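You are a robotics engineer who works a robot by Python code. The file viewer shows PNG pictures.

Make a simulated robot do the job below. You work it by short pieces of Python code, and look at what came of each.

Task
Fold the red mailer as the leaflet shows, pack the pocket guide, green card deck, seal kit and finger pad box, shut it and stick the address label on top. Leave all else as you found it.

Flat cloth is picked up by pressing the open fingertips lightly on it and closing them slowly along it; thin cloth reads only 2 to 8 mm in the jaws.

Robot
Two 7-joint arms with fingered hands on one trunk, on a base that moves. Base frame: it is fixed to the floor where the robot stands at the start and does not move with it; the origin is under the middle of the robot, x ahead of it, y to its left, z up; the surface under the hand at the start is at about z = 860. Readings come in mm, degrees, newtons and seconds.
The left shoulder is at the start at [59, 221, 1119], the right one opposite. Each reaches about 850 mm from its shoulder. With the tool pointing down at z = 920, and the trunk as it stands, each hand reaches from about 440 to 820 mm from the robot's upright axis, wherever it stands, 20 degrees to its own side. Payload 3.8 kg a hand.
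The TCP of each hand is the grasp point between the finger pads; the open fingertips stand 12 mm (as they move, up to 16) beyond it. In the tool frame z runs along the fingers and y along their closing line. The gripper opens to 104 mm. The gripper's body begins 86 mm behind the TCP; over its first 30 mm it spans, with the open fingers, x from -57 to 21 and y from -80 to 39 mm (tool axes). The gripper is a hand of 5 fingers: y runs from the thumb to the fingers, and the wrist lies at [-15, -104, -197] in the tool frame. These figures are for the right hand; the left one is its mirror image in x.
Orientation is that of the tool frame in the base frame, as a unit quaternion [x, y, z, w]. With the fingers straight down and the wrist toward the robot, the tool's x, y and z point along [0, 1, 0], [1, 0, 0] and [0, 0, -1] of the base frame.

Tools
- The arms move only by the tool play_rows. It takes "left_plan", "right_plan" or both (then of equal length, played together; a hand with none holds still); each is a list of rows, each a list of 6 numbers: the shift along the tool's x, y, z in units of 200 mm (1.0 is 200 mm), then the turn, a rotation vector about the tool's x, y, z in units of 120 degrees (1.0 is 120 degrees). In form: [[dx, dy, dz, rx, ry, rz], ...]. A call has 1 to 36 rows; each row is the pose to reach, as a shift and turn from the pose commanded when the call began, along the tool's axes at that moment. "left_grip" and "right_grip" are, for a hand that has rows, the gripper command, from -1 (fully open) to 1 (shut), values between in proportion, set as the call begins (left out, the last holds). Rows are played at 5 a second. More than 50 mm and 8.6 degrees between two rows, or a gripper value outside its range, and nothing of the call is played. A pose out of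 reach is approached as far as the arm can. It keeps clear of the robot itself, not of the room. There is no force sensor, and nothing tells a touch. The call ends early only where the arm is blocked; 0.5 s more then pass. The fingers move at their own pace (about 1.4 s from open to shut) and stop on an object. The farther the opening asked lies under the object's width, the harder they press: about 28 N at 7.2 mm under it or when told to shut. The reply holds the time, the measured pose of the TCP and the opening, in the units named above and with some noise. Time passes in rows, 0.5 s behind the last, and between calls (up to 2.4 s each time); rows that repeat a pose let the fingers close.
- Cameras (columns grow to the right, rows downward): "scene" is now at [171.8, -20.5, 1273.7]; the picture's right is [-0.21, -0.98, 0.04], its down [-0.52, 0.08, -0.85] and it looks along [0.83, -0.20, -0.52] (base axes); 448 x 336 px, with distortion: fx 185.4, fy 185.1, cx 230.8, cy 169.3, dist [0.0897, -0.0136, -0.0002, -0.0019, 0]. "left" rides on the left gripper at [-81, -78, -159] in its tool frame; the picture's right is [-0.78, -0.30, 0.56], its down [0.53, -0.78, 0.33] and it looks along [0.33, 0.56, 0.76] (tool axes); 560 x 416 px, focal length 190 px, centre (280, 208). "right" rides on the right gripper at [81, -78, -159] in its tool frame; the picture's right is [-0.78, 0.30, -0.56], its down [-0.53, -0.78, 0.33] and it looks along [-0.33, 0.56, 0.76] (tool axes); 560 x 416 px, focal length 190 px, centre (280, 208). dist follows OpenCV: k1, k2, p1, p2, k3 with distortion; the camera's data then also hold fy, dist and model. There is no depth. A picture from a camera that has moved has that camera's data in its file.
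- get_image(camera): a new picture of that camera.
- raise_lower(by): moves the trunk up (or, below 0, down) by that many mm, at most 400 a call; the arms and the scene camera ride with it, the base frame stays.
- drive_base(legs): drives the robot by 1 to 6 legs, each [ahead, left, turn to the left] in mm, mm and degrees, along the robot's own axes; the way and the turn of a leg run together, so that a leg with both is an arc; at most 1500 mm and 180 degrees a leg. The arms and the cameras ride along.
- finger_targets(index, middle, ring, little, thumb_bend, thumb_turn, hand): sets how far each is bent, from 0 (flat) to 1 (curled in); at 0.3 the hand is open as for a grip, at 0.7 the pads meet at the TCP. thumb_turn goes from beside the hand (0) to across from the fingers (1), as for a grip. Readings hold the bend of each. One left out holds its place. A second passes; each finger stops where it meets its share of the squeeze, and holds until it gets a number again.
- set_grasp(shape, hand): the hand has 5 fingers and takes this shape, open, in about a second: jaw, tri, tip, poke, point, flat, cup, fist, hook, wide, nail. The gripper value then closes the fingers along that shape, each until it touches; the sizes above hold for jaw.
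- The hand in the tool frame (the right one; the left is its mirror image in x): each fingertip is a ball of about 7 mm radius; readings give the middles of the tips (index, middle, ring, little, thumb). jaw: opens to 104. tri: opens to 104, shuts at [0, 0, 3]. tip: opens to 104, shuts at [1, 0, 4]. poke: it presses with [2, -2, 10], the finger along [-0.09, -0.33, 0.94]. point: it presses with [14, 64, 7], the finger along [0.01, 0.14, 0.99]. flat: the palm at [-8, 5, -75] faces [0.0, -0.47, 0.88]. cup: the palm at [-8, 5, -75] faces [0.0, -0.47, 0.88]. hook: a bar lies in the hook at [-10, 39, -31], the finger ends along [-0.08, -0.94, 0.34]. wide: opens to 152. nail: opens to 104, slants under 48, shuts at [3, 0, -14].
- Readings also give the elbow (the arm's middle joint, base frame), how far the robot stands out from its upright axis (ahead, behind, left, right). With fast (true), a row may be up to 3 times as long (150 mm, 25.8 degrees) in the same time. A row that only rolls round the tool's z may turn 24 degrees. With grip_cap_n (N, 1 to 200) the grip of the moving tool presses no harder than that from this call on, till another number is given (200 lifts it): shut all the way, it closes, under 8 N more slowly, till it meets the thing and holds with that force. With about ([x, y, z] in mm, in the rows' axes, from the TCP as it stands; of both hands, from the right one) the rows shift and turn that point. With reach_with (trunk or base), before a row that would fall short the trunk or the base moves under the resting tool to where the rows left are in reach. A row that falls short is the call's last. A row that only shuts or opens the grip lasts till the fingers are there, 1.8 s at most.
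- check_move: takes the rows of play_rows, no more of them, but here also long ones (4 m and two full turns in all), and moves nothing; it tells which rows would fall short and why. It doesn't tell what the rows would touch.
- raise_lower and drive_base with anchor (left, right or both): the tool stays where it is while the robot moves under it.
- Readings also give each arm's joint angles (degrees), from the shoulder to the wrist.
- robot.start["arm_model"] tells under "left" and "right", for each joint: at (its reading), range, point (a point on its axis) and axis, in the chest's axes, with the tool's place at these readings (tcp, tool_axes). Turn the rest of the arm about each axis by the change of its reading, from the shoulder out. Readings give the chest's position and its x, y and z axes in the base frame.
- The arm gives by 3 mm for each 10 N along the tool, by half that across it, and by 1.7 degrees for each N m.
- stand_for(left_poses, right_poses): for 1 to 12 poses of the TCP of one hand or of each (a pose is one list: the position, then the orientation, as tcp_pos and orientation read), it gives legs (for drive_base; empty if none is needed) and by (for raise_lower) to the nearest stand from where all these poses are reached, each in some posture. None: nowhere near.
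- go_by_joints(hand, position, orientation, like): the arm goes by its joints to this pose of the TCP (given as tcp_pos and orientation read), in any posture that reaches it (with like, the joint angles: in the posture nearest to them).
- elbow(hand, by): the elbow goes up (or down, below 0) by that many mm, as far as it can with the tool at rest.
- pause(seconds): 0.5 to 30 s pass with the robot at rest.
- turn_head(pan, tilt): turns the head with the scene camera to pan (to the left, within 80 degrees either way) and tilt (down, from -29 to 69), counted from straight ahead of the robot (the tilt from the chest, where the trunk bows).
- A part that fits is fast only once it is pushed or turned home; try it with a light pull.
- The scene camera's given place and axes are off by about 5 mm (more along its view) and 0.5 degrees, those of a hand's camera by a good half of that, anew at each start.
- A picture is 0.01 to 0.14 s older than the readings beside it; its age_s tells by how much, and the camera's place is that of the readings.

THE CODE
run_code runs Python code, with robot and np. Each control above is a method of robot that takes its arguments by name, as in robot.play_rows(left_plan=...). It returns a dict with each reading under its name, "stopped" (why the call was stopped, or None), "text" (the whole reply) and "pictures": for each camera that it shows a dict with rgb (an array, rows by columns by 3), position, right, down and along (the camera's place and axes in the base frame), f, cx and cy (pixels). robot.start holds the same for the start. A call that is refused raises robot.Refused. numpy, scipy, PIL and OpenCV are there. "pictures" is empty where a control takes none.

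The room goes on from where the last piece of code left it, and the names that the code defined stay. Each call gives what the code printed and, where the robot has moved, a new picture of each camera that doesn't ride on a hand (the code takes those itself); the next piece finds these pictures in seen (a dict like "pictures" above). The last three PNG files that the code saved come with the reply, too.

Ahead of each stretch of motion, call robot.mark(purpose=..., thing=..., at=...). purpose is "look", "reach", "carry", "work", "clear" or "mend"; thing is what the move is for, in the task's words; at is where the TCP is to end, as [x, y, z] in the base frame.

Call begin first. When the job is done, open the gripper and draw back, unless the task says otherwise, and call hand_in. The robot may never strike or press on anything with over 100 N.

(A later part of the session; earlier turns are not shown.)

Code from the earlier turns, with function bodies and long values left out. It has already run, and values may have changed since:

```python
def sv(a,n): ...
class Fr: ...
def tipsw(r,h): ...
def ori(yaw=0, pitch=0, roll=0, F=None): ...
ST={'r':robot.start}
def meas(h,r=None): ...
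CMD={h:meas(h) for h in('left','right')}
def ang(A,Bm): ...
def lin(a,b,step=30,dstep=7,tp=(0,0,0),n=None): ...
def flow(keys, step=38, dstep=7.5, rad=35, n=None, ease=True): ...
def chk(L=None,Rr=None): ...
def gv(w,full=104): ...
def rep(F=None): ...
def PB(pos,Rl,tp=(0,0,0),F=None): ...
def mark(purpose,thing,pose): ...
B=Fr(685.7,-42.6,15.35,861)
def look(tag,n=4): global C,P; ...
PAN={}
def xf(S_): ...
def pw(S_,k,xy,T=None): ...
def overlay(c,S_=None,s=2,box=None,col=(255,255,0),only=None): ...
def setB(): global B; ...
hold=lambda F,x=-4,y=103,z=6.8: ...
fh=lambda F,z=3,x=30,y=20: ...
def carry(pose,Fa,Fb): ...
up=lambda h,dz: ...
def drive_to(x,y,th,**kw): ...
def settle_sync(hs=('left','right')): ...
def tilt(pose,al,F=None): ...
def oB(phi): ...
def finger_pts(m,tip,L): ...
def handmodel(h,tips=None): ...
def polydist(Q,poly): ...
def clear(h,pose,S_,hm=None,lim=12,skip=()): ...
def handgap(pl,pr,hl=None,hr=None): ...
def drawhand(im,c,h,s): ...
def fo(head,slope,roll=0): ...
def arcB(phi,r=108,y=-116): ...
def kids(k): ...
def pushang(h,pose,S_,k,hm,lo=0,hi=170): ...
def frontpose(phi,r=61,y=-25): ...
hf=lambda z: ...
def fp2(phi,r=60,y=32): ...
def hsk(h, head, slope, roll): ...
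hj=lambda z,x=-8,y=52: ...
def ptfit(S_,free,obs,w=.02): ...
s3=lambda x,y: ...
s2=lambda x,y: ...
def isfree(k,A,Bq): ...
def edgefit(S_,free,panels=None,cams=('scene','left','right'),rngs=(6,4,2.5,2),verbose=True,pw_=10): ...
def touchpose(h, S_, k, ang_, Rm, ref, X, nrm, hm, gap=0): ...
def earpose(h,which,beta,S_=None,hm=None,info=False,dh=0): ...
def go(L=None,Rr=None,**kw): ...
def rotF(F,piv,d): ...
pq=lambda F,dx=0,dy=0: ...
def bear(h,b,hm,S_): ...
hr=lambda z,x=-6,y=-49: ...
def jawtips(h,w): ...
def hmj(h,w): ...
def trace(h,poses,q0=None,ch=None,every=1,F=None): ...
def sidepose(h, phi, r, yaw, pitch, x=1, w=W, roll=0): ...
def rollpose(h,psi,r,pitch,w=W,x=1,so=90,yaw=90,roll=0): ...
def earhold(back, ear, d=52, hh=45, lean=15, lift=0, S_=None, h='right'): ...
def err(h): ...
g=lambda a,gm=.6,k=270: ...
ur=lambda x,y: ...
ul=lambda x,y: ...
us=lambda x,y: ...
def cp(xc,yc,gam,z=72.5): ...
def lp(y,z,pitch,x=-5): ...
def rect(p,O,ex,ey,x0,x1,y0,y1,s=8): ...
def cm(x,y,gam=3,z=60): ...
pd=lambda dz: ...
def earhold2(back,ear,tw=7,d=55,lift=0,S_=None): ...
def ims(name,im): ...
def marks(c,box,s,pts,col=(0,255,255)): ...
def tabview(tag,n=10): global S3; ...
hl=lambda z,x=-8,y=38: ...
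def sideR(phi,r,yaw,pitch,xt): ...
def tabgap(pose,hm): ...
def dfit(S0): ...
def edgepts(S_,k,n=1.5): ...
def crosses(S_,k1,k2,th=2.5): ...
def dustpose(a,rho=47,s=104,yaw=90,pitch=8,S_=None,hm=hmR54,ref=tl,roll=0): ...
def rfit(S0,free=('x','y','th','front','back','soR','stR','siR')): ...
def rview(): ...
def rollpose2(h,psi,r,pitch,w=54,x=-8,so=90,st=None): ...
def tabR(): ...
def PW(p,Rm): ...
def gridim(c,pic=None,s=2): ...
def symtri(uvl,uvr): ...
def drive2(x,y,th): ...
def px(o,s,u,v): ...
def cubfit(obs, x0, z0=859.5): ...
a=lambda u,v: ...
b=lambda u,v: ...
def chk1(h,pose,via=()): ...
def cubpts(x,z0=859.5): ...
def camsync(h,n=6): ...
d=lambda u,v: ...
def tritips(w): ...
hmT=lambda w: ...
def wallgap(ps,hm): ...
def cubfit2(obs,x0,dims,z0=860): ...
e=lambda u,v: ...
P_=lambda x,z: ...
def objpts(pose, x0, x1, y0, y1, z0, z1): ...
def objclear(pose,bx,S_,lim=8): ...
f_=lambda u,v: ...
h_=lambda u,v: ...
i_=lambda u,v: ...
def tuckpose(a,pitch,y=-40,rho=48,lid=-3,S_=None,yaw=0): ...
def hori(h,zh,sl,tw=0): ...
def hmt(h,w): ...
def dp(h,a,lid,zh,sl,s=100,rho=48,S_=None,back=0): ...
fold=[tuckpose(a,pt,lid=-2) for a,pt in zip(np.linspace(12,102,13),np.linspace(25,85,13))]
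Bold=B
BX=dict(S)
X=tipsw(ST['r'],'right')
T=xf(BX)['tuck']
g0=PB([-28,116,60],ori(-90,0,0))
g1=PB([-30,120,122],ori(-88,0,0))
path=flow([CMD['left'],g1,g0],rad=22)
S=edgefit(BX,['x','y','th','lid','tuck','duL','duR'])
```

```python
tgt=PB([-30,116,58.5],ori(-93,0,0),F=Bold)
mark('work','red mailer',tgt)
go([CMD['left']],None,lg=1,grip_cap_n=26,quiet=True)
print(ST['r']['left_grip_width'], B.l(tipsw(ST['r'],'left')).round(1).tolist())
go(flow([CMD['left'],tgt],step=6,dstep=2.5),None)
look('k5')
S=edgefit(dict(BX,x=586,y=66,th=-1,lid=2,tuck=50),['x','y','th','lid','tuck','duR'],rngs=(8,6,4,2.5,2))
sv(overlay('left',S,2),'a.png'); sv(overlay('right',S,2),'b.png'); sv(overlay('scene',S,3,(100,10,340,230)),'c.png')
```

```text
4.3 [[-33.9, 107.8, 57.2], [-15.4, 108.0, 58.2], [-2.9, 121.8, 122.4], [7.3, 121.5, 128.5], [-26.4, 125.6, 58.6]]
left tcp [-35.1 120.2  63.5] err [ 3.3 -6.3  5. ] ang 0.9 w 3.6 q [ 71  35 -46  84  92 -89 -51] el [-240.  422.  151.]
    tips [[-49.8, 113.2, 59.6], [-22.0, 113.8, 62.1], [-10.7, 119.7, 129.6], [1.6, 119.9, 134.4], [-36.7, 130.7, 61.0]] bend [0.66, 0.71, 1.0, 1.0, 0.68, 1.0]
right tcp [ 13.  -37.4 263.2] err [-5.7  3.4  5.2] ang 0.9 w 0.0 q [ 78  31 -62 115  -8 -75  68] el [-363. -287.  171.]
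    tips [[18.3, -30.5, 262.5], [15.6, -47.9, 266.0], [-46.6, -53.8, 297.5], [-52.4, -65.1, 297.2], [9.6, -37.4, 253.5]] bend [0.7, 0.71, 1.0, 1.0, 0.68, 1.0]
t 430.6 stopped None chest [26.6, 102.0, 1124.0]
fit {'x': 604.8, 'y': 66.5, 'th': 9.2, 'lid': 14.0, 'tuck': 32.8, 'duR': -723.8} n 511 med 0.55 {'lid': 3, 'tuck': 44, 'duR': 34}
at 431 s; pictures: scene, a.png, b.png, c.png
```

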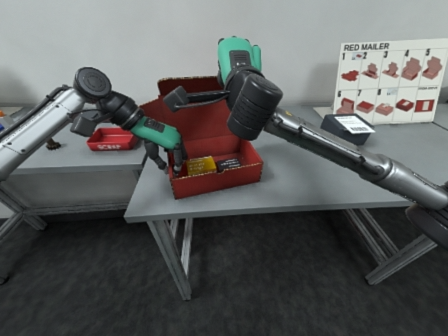

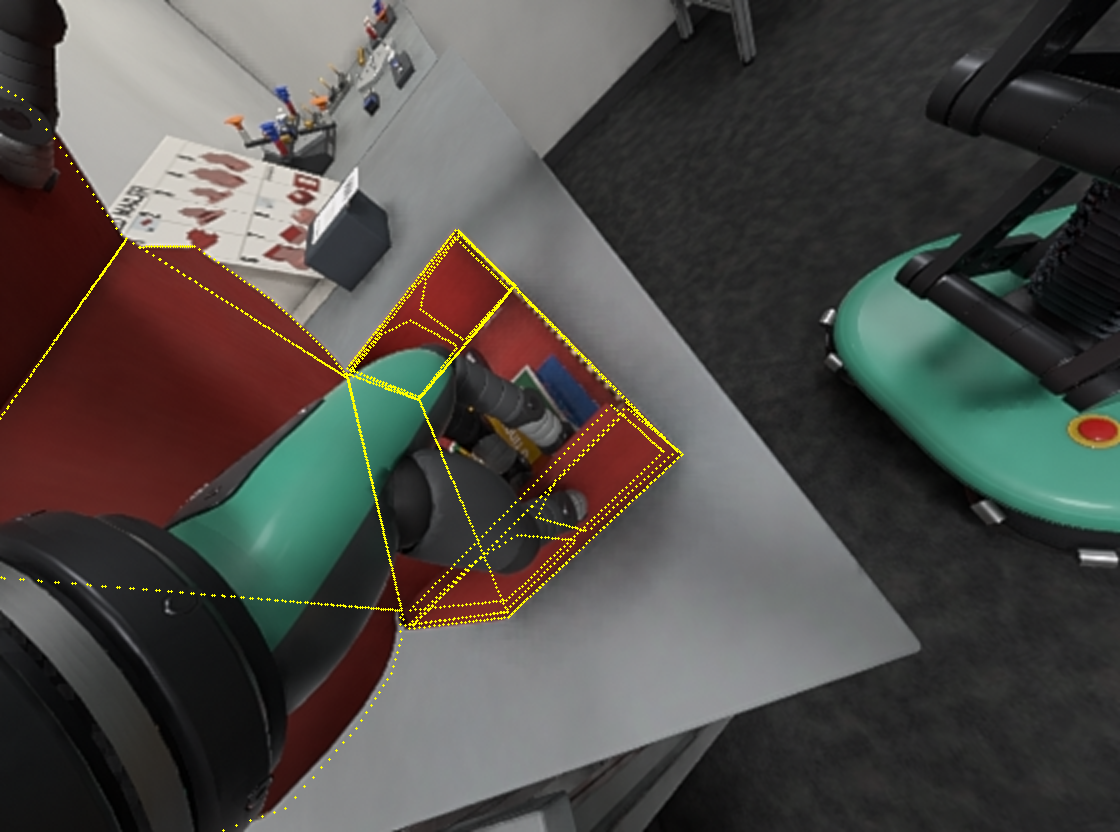

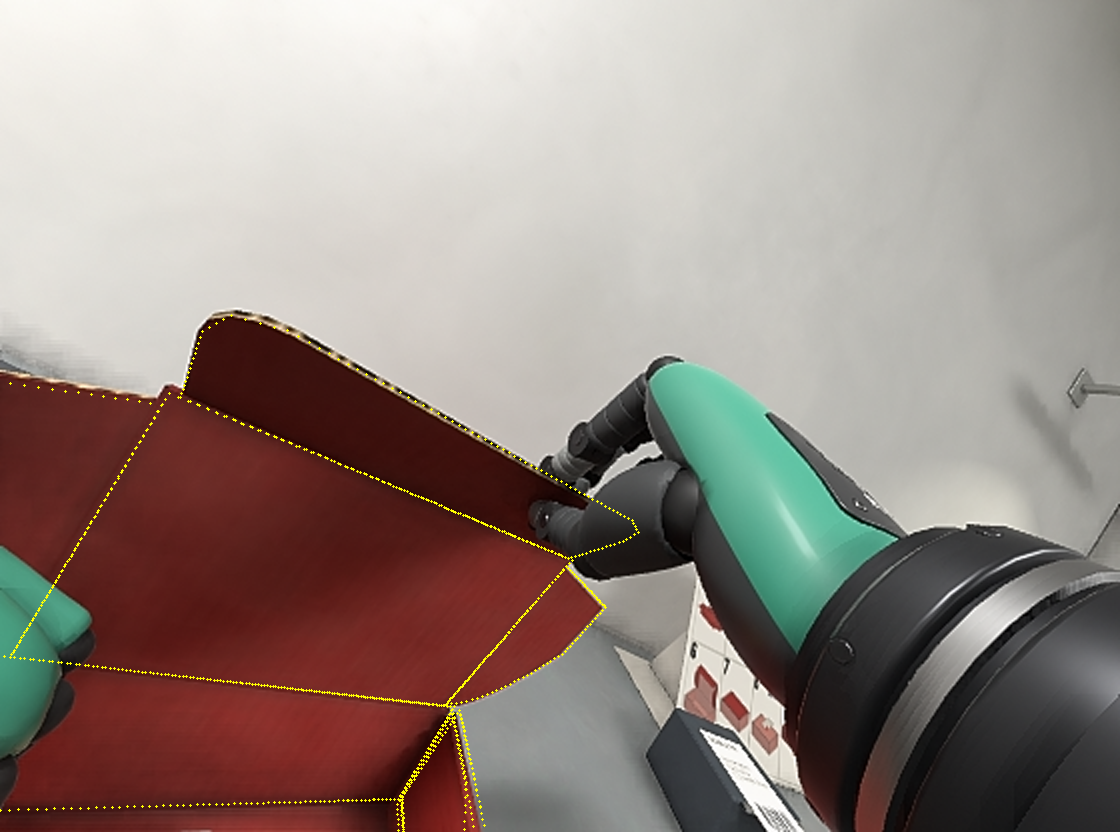

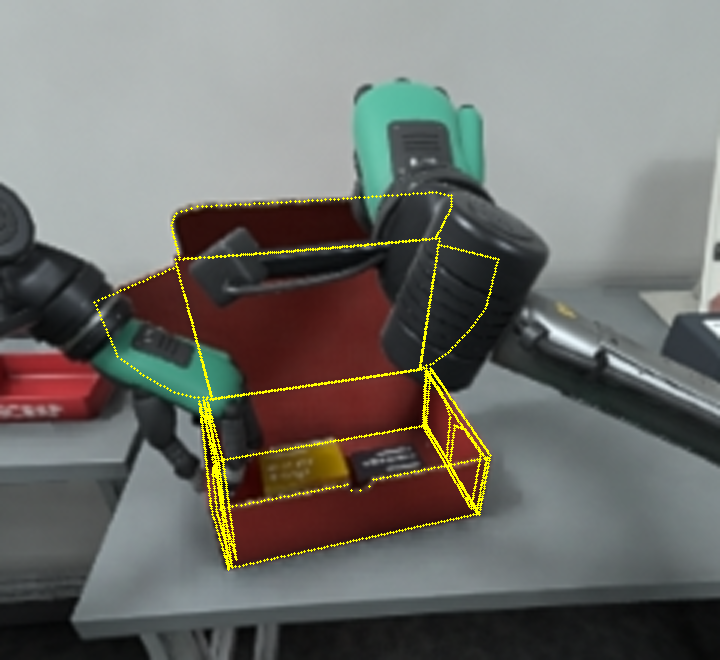

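```python
S=edgefit(dict(S,duR=-5,duL=0),['x','y','th','lid','tuck'],panels=['base','front','back','lid','tuck','soL','soR','duL'])
BX=dict(S); setB(); rep()
X=tipsw(ST['r'],'right'); T=xf(BX)['tuck']; Q=((X-T[1])@T[0]); print('tips on tuck',Q.round(1))
rho0=(Q[:2,0].mean()+Q[4,0])/2-300.3; y0=(Q[:2,1].mean()+Q[4,1])/2
m0=tuckpose(BX['tuck'],55,y=y0,rho=rho0,lid=BX['lid'],yaw=-11.5); off=CMD['right'][0]-m0[0]; print(rho0,y0,'off',off@B.R,ang(m0[1],CMD['right'][1]))
def tp2(a,pt,lid,yaw): 
    p=tuckpose(a,pt,y=y0,rho=rho0,lid=lid,yaw=yaw); return (p[0]+off,p[1])
keys=[(BX['tuck'],55,BX['lid'],-11.5),(45,52,5,-9),(57,52,-2,-6),(68,57,-5,-4)]
path=flow([CMD['right']]+[tp2(*k) for k in keys[1:]],step=10,rad=6)
for p in path: print(B.l(p[0]).round(1),handgap(CMD['left'],p))
mark('work','tuck flap',path[-1])
go(None,path)
look('k6')
S=edgefit(dict(BX,lid=-2,tuck=60),['x','y','th','lid','tuck'],rngs=(8,6,4,2.5,2))
sv(overlay('left',S,2),'a.png'); sv(overlay('right',S,2),'b.png'); sv(overlay('scene',S,3,(100,10,340,230)),'c.png')
```

```text
fit {'x': 605.5, 'y': 66.4, 'th': 9.2, 'lid': 14.3, 'tuck': 32.3} n 344 med 0.46 {'lid': 3, 'tuck': 44}
left tcp [-25.9 116.5  63.5] err [ 3.  -6.4  5. ] ang 0.9 w 3.6 q [ 71  35 -46  84  92 -89 -51] el [-219.  426.  151.]
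    tips [[-40.8, 110.1, 59.6], [-13.1, 109.6, 62.1], [-1.5, 115.1, 129.6], [10.7, 114.7, 134.4], [-27.1, 127.1, 61.0]] bend [0.66, 0.71, 1.0, 1.0, 0.68, 1.0]
right tcp [ 15.9 -42.9 263.2] err [-5.5  3.6  5.2] ang 0.9 w 0.0 q [ 78  31 -62 115  -8 -75  68] el [-369. -277.  171.]
    tips [[21.5, -36.2, 262.5], [18.1, -53.4, 266.0], [-44.2, -56.9, 297.5], [-50.4, -68.0, 297.2], [12.5, -42.7, 253.5]] bend [0.7, 0.71, 1.0, 1.0, 0.68, 1.0]
t 430.6 stopped None chest [26.6, 102.0, 1124.0]
tips on tuck [[349.6 -36.2  -5.8]
 [354.4 -53.4  -5.8]
 [420.2 -56.9  17.6]
 [424.3 -68.   22.4]
 [349.2 -42.7   6.9]]
50.305148697025686 -43.78245904843834 off [ 7.2 -3.4 -4.4] 0.029444961059918045
[ 25.8 -46.6 258.2] ('cam', 'cam', 121)
[ 34.  -46.6 258.5] ('cam', 'cam', 124)
[ 43.7 -46.7 258.4] ('cam', 'cam', 126)
[ 53.2 -46.8 256.5] ('cam', 'cam', 130)
[ 60.  -46.9 252.1] ('palm', 'cam', 124)
[ 62.  -46.9 248.3] ('palm', 'cam', 116)
left tcp [-26.3 118.9  63.9] err [ 2.6 -4.   5.4] ang 0.7 w 3.2 q [ 71  35 -46  84  92 -89 -52] el [-220.  428.  155.]
    tips [[-39.0, 111.5, 59.6], [-18.4, 110.8, 61.9], [-1.9, 117.4, 130.0], [10.3, 117.0, 134.8], [-24.1, 129.4, 60.8]] bend [0.67, 0.71, 1.0, 1.0, 0.68, 1.0]
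right tcp [ 56.8 -43.6 257.5] err [-5.2  3.3  9.2] ang 0.7 w 0.0 q [ 77  32 -61 107  -7 -58  69] el [-369. -280.  169.]
    tips [[63.0, -36.1, 257.8], [58.9, -52.9, 259.1], [-2.4, -64.7, 289.7], [-7.2, -76.5, 289.2], [53.4, -43.8, 248.6]] bend [0.69, 0.72, 1.0, 1.0, 0.68, 1.0]
t 432.2 stopped None chest [25.1, 103.3, 1123.9]
fit {'x': 605.9, 'y': 68.5, 'th': 8.2, 'lid': -4.5, 'tuck': 61.3} n 538 med 0.57 {'lid': 2, 'tuck': 41}
at 432 s; pictures: scene, a.png, b.png, c.png
```

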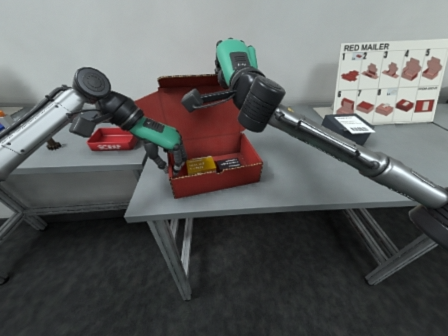

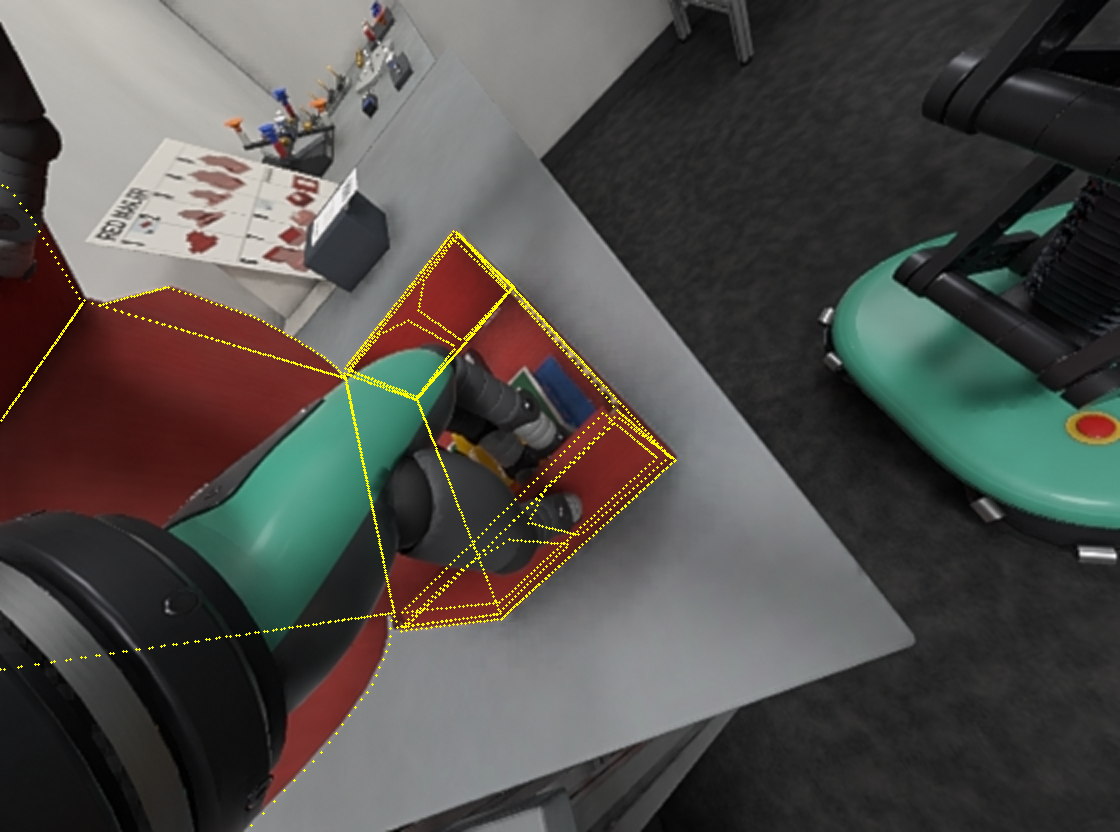

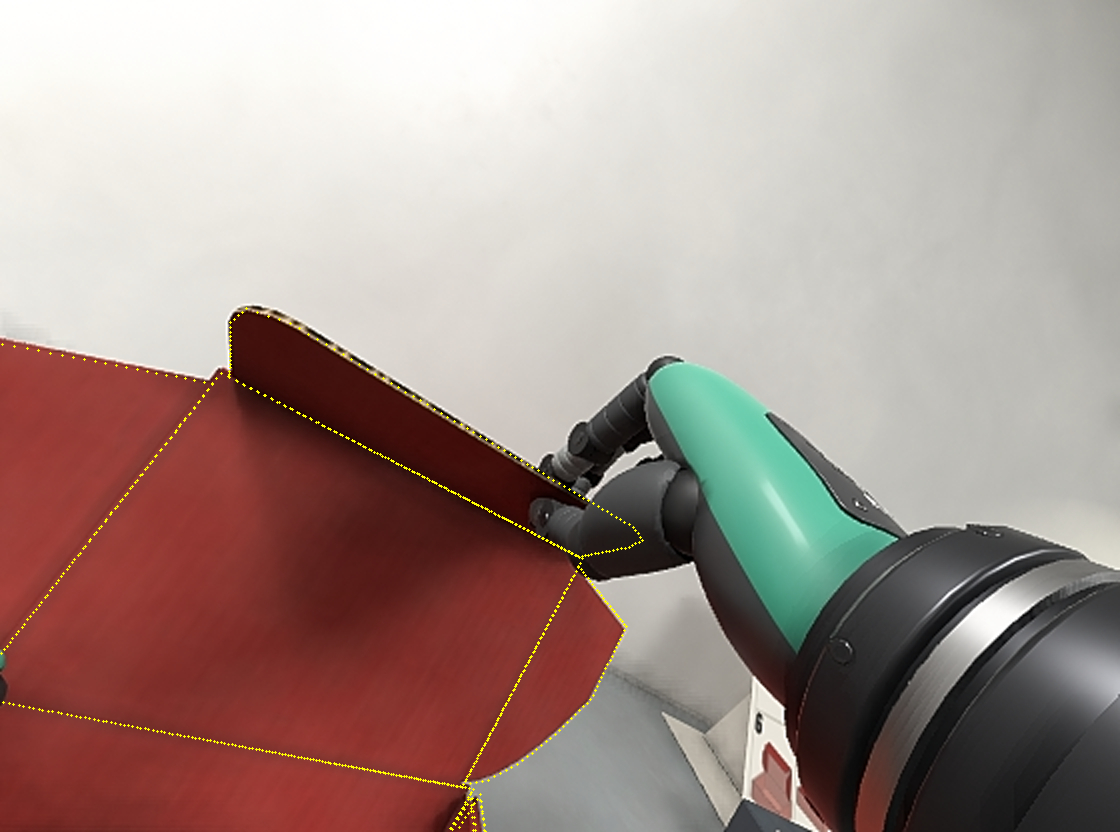

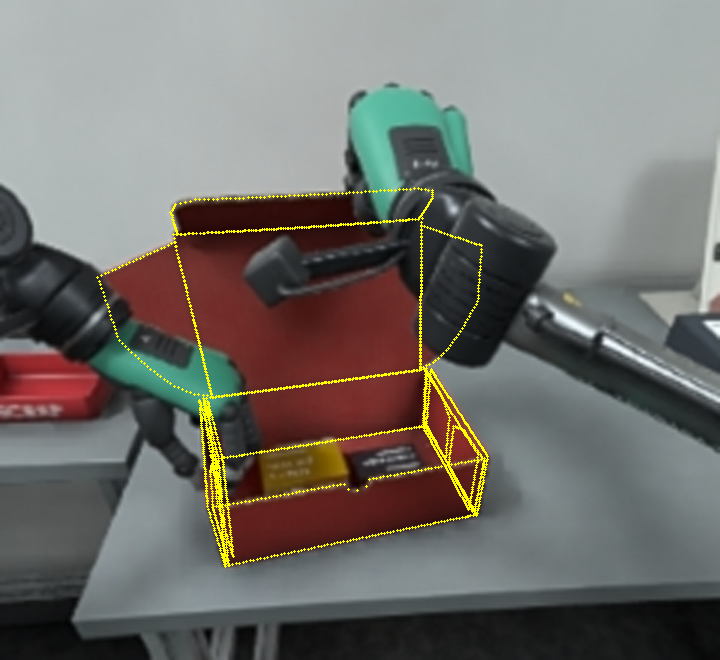

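```python
keys=[(80,66,-5,-3),(93,77,-5,-2),(106,87,-5,-2)]
path=flow([CMD['right']]+[tp2(*k) for k in keys],step=10,rad=6)
for p in path[::2]+path[-1:]: print(B.l(p[0]).round(1),handgap(CMD['left'],p),clear('right',p,dict(BX,lid=-5),skip=('tuck',),lim=20))
assert all(handgap(CMD['left'],p)[2]>12 for p in path)
mark('work','tuck flap',path[-1])
go(None,path)
look('k7')
S=edgefit(dict(S,lid=-5,tuck=98),['x','y','th','lid','tuck'],rngs=(6,4,2.5,2))
X=tipsw(ST['r'],'right'); T=xf(S)['tuck']; print('tips on tuck',((X-T[1])@T[0]).round(1))
sv(overlay('left',S,2),'a.png'); sv(overlay('right',S,2),'b.png'); sv(overlay('scene',S,3,(100,10,340,230)),'c.png')
```

```text
[ 60.5 -47.  245. ] ('palm', 'cam', 108) {}
[ 55.7 -47.  231.8] ('palm', 'cam', 80) {}
[ 54.3 -47.  217.9] ('index1', 'cam', 59) {}
[ 54.3 -47.  214.3] ('index1', 'cam', 56) {}
left tcp [-26.1 119.1  63.4] err [ 2.8 -3.8  4.9] ang 0.6 w 2.5 q [ 71  35 -46  84  92 -89 -52] el [-220.  428.  155.]
    tips [[-35.5, 110.5, 59.7], [-20.1, 111.2, 61.1], [-1.6, 117.4, 129.5], [10.7, 117.0, 134.3], [-24.8, 129.4, 60.5]] bend [0.67, 0.7, 1.0, 1.0, 0.68, 1.0]
right tcp [ 50.8 -41.3 221.2] err [-3.5  5.7  6.9] ang 0.7 w 0.0 q [ 60  30 -63  99 -72 -50 111] el [-402. -265.   94.]
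    tips [[55.8, -33.6, 224.3], [51.9, -52.4, 224.8], [-16.1, -63.8, 220.0], [-19.8, -75.8, 217.6], [53.4, -41.7, 211.0]] bend [0.68, 0.72, 1.0, 1.0, 0.68, 1.0]
t 433.9 stopped None chest [26.0, 102.3, 1123.7]
fit {'x': 605.4, 'y': 69.7, 'th': 8.6, 'lid': -5.4, 'tuck': 101.6} n 448 med 0.58 {'lid': 34, 'tuck': 24}
tips on tuck [[346.6 -36.3  -2.8]
 [350.2 -55.1  -3.5]
 [418.3 -67.2  -2.5]
 [422.  -79.3  -0.3]
 [349.7 -44.4  10.4]]
at 434 s; pictures: scene, a.png, b.png, c.png
```

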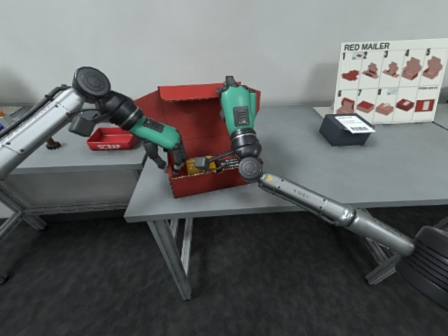

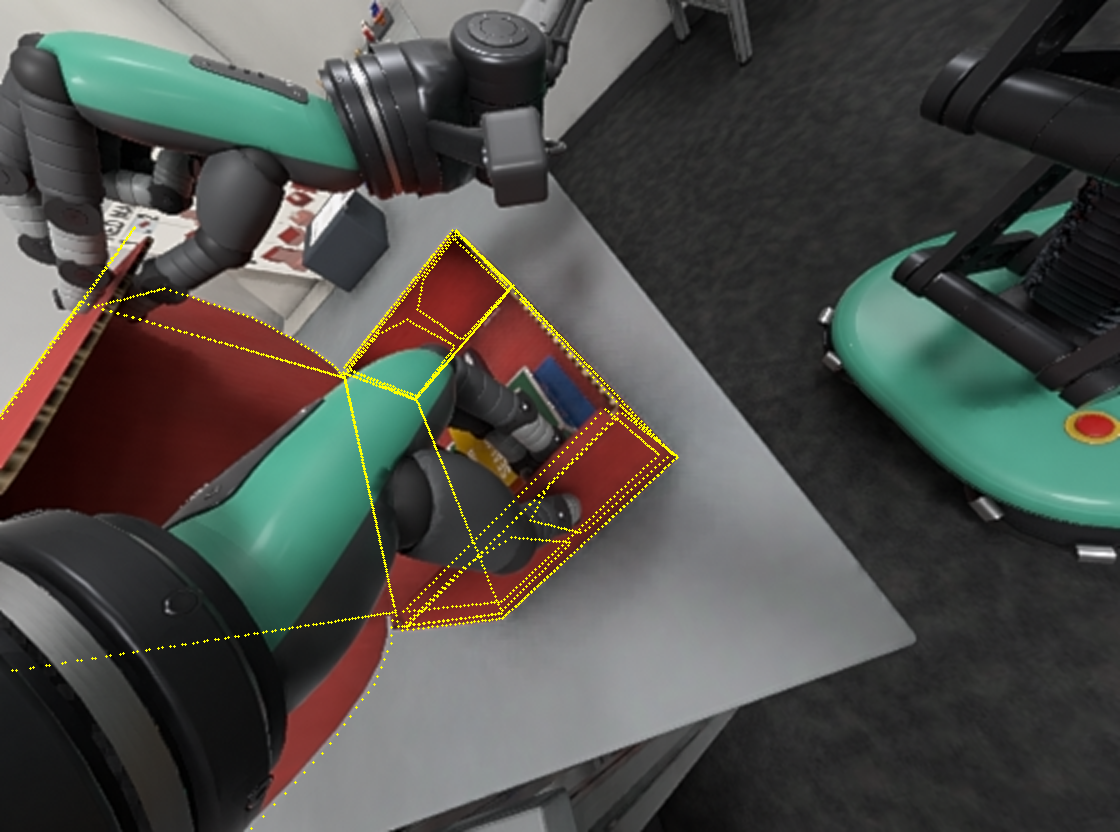

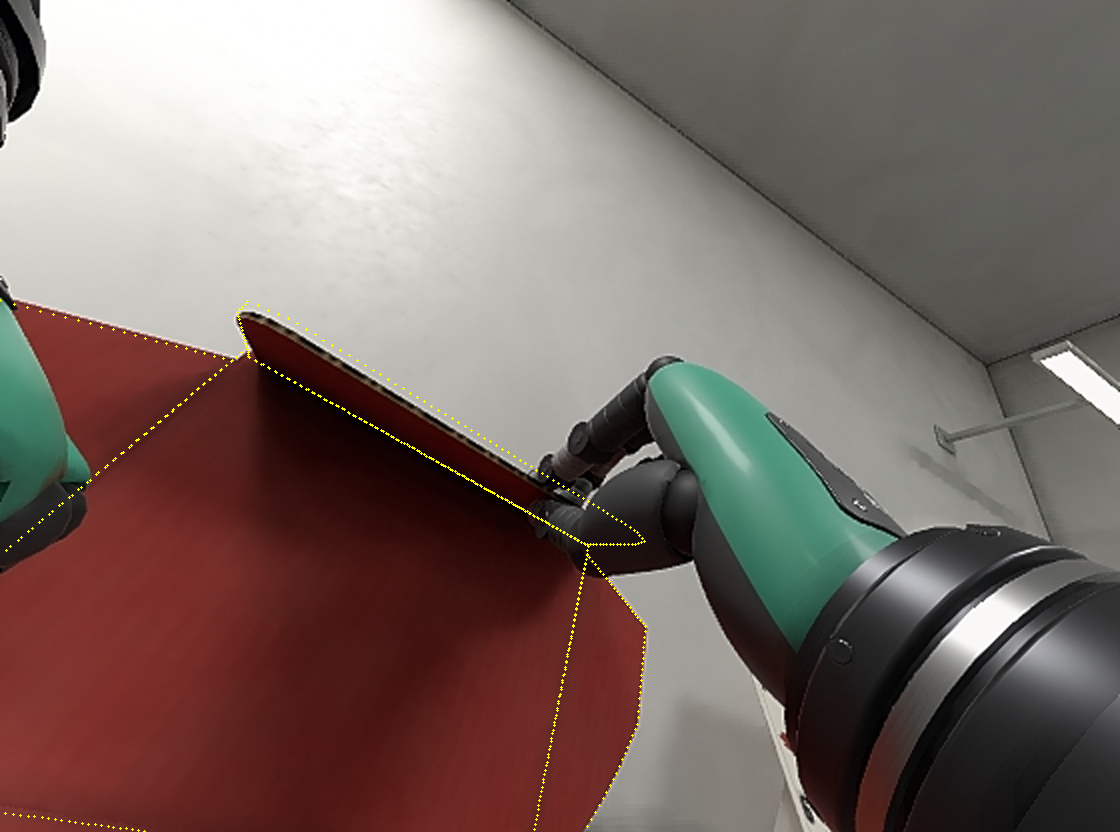

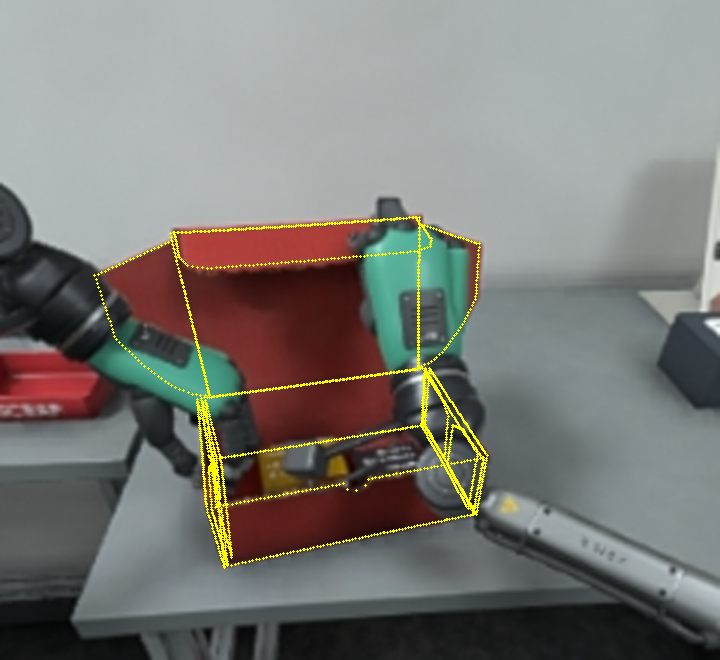

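```python
BX=dict(S,tuck=77); setB()
c0=CMD['right']; Rl=B.R.T@c0[1]
a=(c0[0]+B.d([-12,0,10]),c0[1]); b=(c0[0]+B.d([-62,-8,14]),c0[1])
pre=PB([0,-165,205],hori('right',48,8),F=Bold)
path=flow([c0,a,b,pre],rad=20)
for p in path:
    print(B.l(p[0]).round(),clear('right',(p[0]+[0,0,6],p[1]),BX,hmt('right',66),lim=14),handgap(CMD['left'],p))
q=trace('right',path,every=4)
S3=dict(BX,x=584,y=66,th=-4); print(clear('right',pre,S3,hmt('right',66),lim=30))
```

```text
[ 41. -51. 222.] {'tuck': ('middle3', 11)} ('index1', 'cam', 68)
[ 11. -55. 227.] {} ('palm', 'cam', 96)
[-10. -63. 227.] {} ('palm', 'cam', 121)
[-13. -71. 225.] {} ('palm', 'cam', 134)
[-17. -78. 224.] {} ('palm', 'cam', 147)
[-20. -86. 222.] {} ('palm', 'cam', 162)
[-23. -93. 220.] {} ('palm', 'thumb3', 171)
[ -27. -100.  219.] {} ('middle1', 'thumb3', 177)
[ -30. -108.  217.] {} ('middle1', 'thumb3', 183)
[ -33. -115.  215.] {} ('middle1', 'thumb3', 189)
[ -37. -123.  214.] {} ('middle1', 'thumb3', 195)
[ -40. -130.  212.] {} ('middle1', 'thumb3', 202)
[ -43. -138.  210.] {} ('middle1', 'thumb3', 209)
[ -46. -145.  209.] {} ('middle1', 'thumb3', 216)
[ -50. -153.  207.] {} ('middle1', 'thumb3', 223)
[ -53. -159.  206.] {} ('middle1', 'thumb3', 229)
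[ -54. -162.  205.] {} ('middle1', 'thumb3', 233)
0 [ 41. -51. 222.] [ 57  31 -60 102 -72 -49 108] e 0.0 el [-409. -275.   88.]
4 [-17. -78. 224.] [ 40  34 -44 119 -58 -47 104] e 0.0 el [-468. -279.   48.]
8 [ -30. -108.  217.] [ 28  25 -26 126 -33 -43  98] e 0.0 el [-498. -240.    9.]
12 [ -43. -138.  210.] [ 23  20 -12 129  -3 -49  94] e 0.0 el [-511. -216.   -6.]
16 [ -54. -162.  205.] [ 22  17  -2 129  20 -57  96] e 0.0 el [-511. -209.   -9.]
{}
at 434 s; pictures: none, as the robot has not moved
```

```python
pre=PB([28,-195,195],hori('right',58,12),F=Bold)
path=flow([c0,a,b,pre],rad=20,dstep=8.2)
print(len(path),clear('right',pre,S3,hmt('right',66),lim=40))
assert all(v[1]>5 for p in path for v in clear('right',(p[0]+[0,0,6],p[1]),BX,hmt('right',66),lim=14).values())
L0=CMD['left']; L1=(L0[0]+[0,0,4.5],L0[1])
Lp=[L0]*8+lin(L0,L1,n=4)
mark('clear','tuck flap',pre)
go(Lp,[c0]+path,rg=gv(66))
look('k8')
S=edgefit(dict(BX,x=590,y=68,th=0),['x','y','th','lid','tuck','duR','duL'],rngs=(10,8,6,4,2.5,2),pw_=5)
sv(overlay('left',S,2),'a.png'); sv(overlay('right',S,2),'b.png'); sv(overlay('scene',S,3,(100,10,340,230)),'c.png')
```

```text
16 {}
left tcp [-28.1 118.5  64.8] err [ 2.5 -0.8  1.8] ang 0.4 w 2.1 q [ 71  35 -46  84  92 -89 -52] el [-224.  423.  156.]
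    tips [[-35.9, 115.3, 61.0], [-23.3, 108.6, 60.4], [-3.6, 116.5, 130.9], [8.7, 116.1, 135.6], [-19.9, 128.1, 61.8]] bend [0.71, 0.69, 1.0, 1.0, 0.68, 1.0]
right tcp [ -32.1 -198.8  198.2] err [ 0.2 -1.7  3.2] ang 0.6 w 68.5 q [ 50  71 -41 117  38 -24 134] el [-547. -388.  185.]
    tips [[0.8, -223.2, 199.1], [-2.1, -222.3, 182.1], [-79.1, -233.6, 181.0], [-87.2, -237.7, 171.1], [-58.9, -169.4, 205.3]] bend [0.44, 0.45, 0.95, 0.96, 0.43, 0.99]
t 439.1 stopped None chest [27.0, 101.6, 1124.7]
fit {'x': 564.2, 'y': 66.6, 'th': -9.4, 'lid': -5.7, 'tuck': 68.8, 'duR': 22.1, 'duL': 2.7} n 314 med 0.94 {'lid': 35, 'tuck': 21, 'duL': 4, 'duR': 12}
at 439 s; pictures: scene, a.png, b.png, c.png
```

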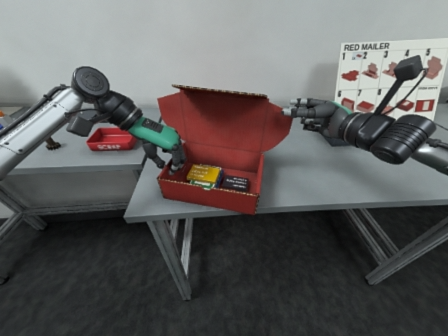

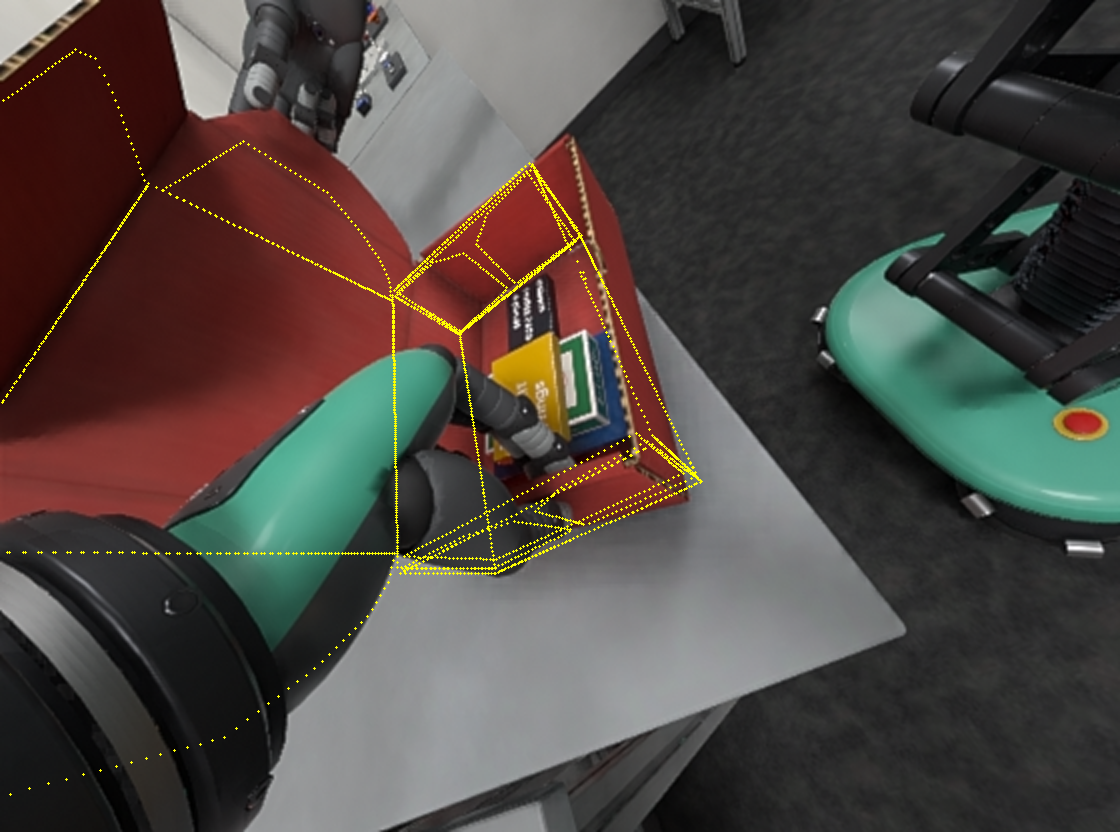

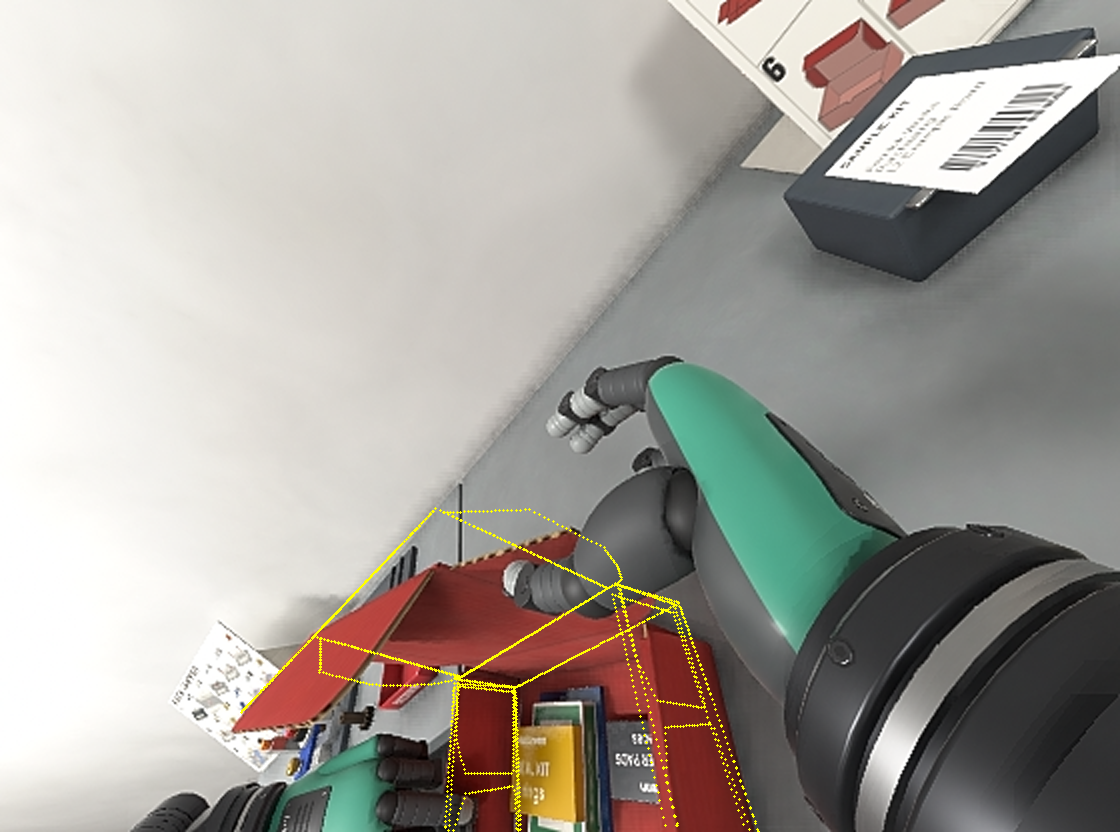

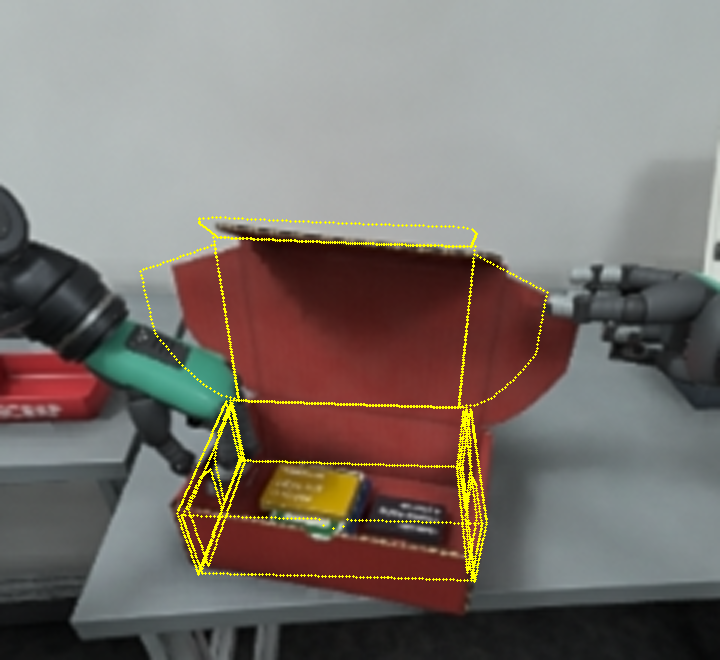

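```python
best=None
for th in (-18,-22,-26,-30):
    Lp_=meas('left')[0]; F=Fr(0,0,th,0); c=Lp_[:2]-F.w([-28,116,0])[:2]
    S=edgefit(dict(BX,x=c[0],y=c[1],th=th,duR=-5,duL=0,tuck=75),['x','y','th','lid','tuck','duR'],rngs=(6,4,2.5,2),pw_=3)
S=edgefit(S,['x','y','th','lid','tuck','duR','duL'],rngs=(4,2.5,2),pw_=3)
print(pw(S,'base',np.array(PAN['base'][3])).round())
sv(overlay('left',S,2),'a.png'); sv(overlay('right',S,2),'b.png'); sv(overlay('scene',S,3,(100,10,340,230)),'c.png')
```

```text
fit {'x': 550.7, 'y': 64.2, 'th': -19.9, 'lid': -1.3, 'tuck': 67.6, 'duR': -6.7} n 603 med 0.67 {'lid': 45, 'tuck': 64, 'duR': 44}
fit {'x': 550.7, 'y': 64.2, 'th': -19.9, 'lid': -1.3, 'tuck': 67.6, 'duR': -6.8} n 604 med 0.67 {'lid': 44, 'tuck': 66, 'duR': 44}
fit {'x': 550.6, 'y': 64.1, 'th': -19.9, 'lid': -1.4, 'tuck': 67.7, 'duR': 17.4} n 575 med 0.72 {'lid': 42, 'tuck': 61, 'duR': 20}
fit {'x': 526.8, 'y': 70.2, 'th': -24.7, 'lid': -10.3, 'tuck': 73.3, 'duR': -1.1} n 311 med 0.88 {'lid': 22, 'tuck': 47, 'duR': 7}
fit {'x': 525.3, 'y': 70.9, 'th': -23.7, 'lid': -11.8, 'tuck': 74.7, 'duR': 1.2, 'duL': 3.3} n 330 med 0.90 {'lid': 25, 'tuck': 49, 'duL': 14, 'duR': 6}
[[407.  -9. 862.]
 [504. 212. 862.]
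 [644. 151. 862.]
 [547. -70. 862.]]
at 439 s; pictures: a.png, b.png, c.png
```

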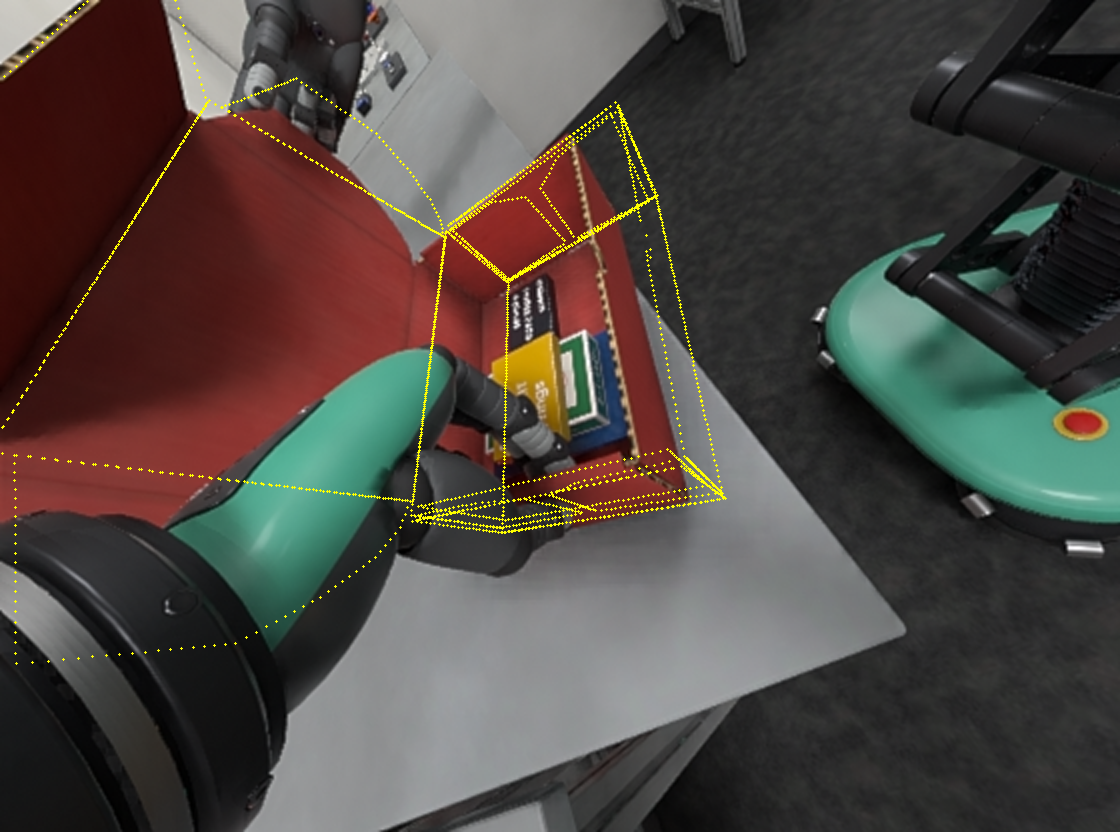

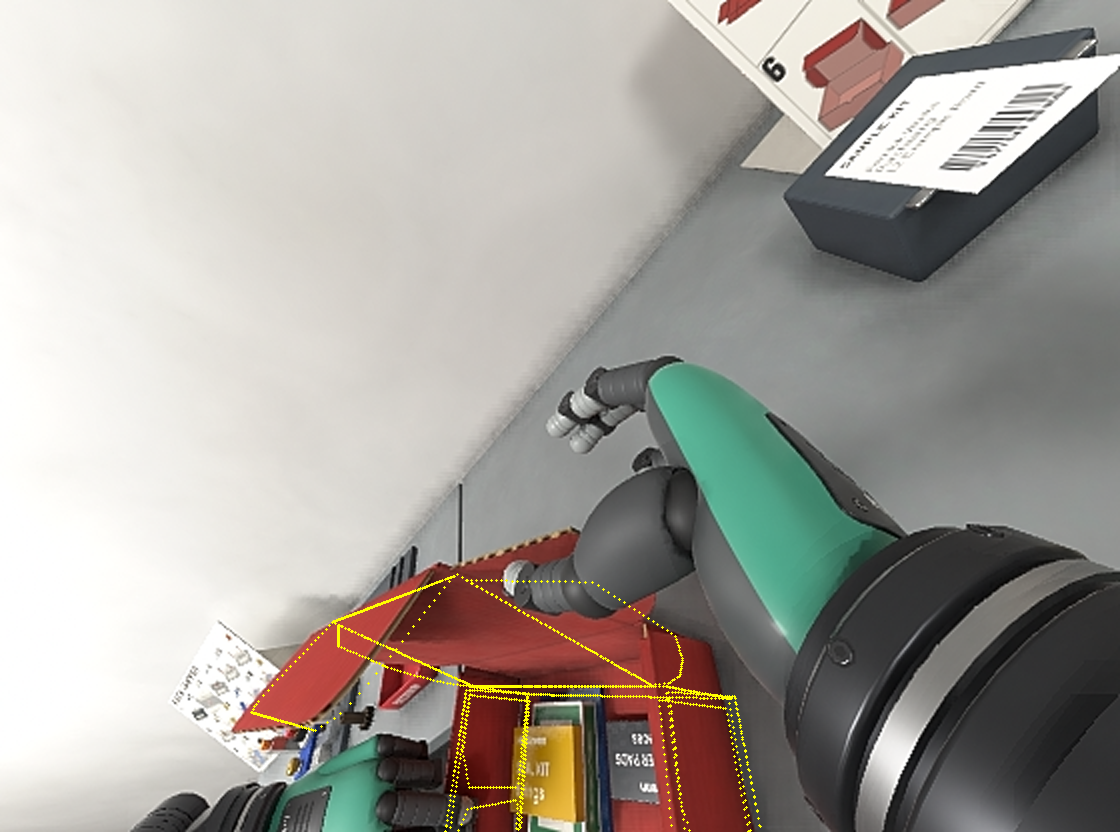

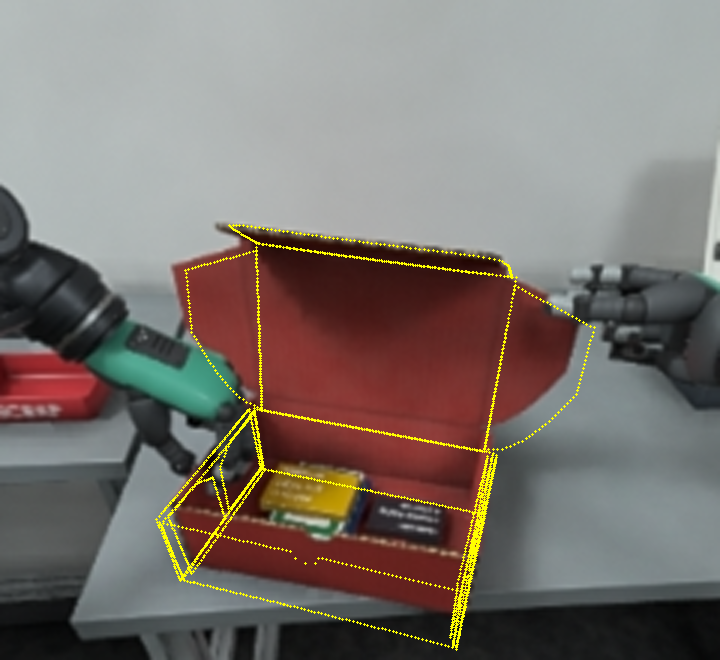

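```python
S=edgefit(dict(BX,x=550.7,y=64.2,th=-19.9,lid=-1.3,duR=-5,duL=0,tuck=67.6),['x','y','th','lid','tuck','duR','z','rx','ry'],rngs=(4,2.5,2),pw_=3)
print(pw(S,'base',np.array(PAN['base'][3])).round())
sv(overlay('left',S,2),'a.png'); sv(overlay('right',S,2),'b.png'); sv(overlay('scene',S,3,(100,10,340,230)),'c.png')
```

```text
fit {'x': 550.4, 'y': 65.3, 'th': -19.4, 'lid': -0.8, 'tuck': 68.5, 'duR': -7.2, 'z': 864.6, 'rx': 1.0, 'ry': 0.1} n 668 med 0.66 {'lid': 61, 'tuck': 78, 'duR': 41}
[[438. -23. 863.]
 [518. 204. 867.]
 [663. 154. 867.]
 [583. -74. 862.]]
at 439 s; pictures: a.png, b.png, c.png
```

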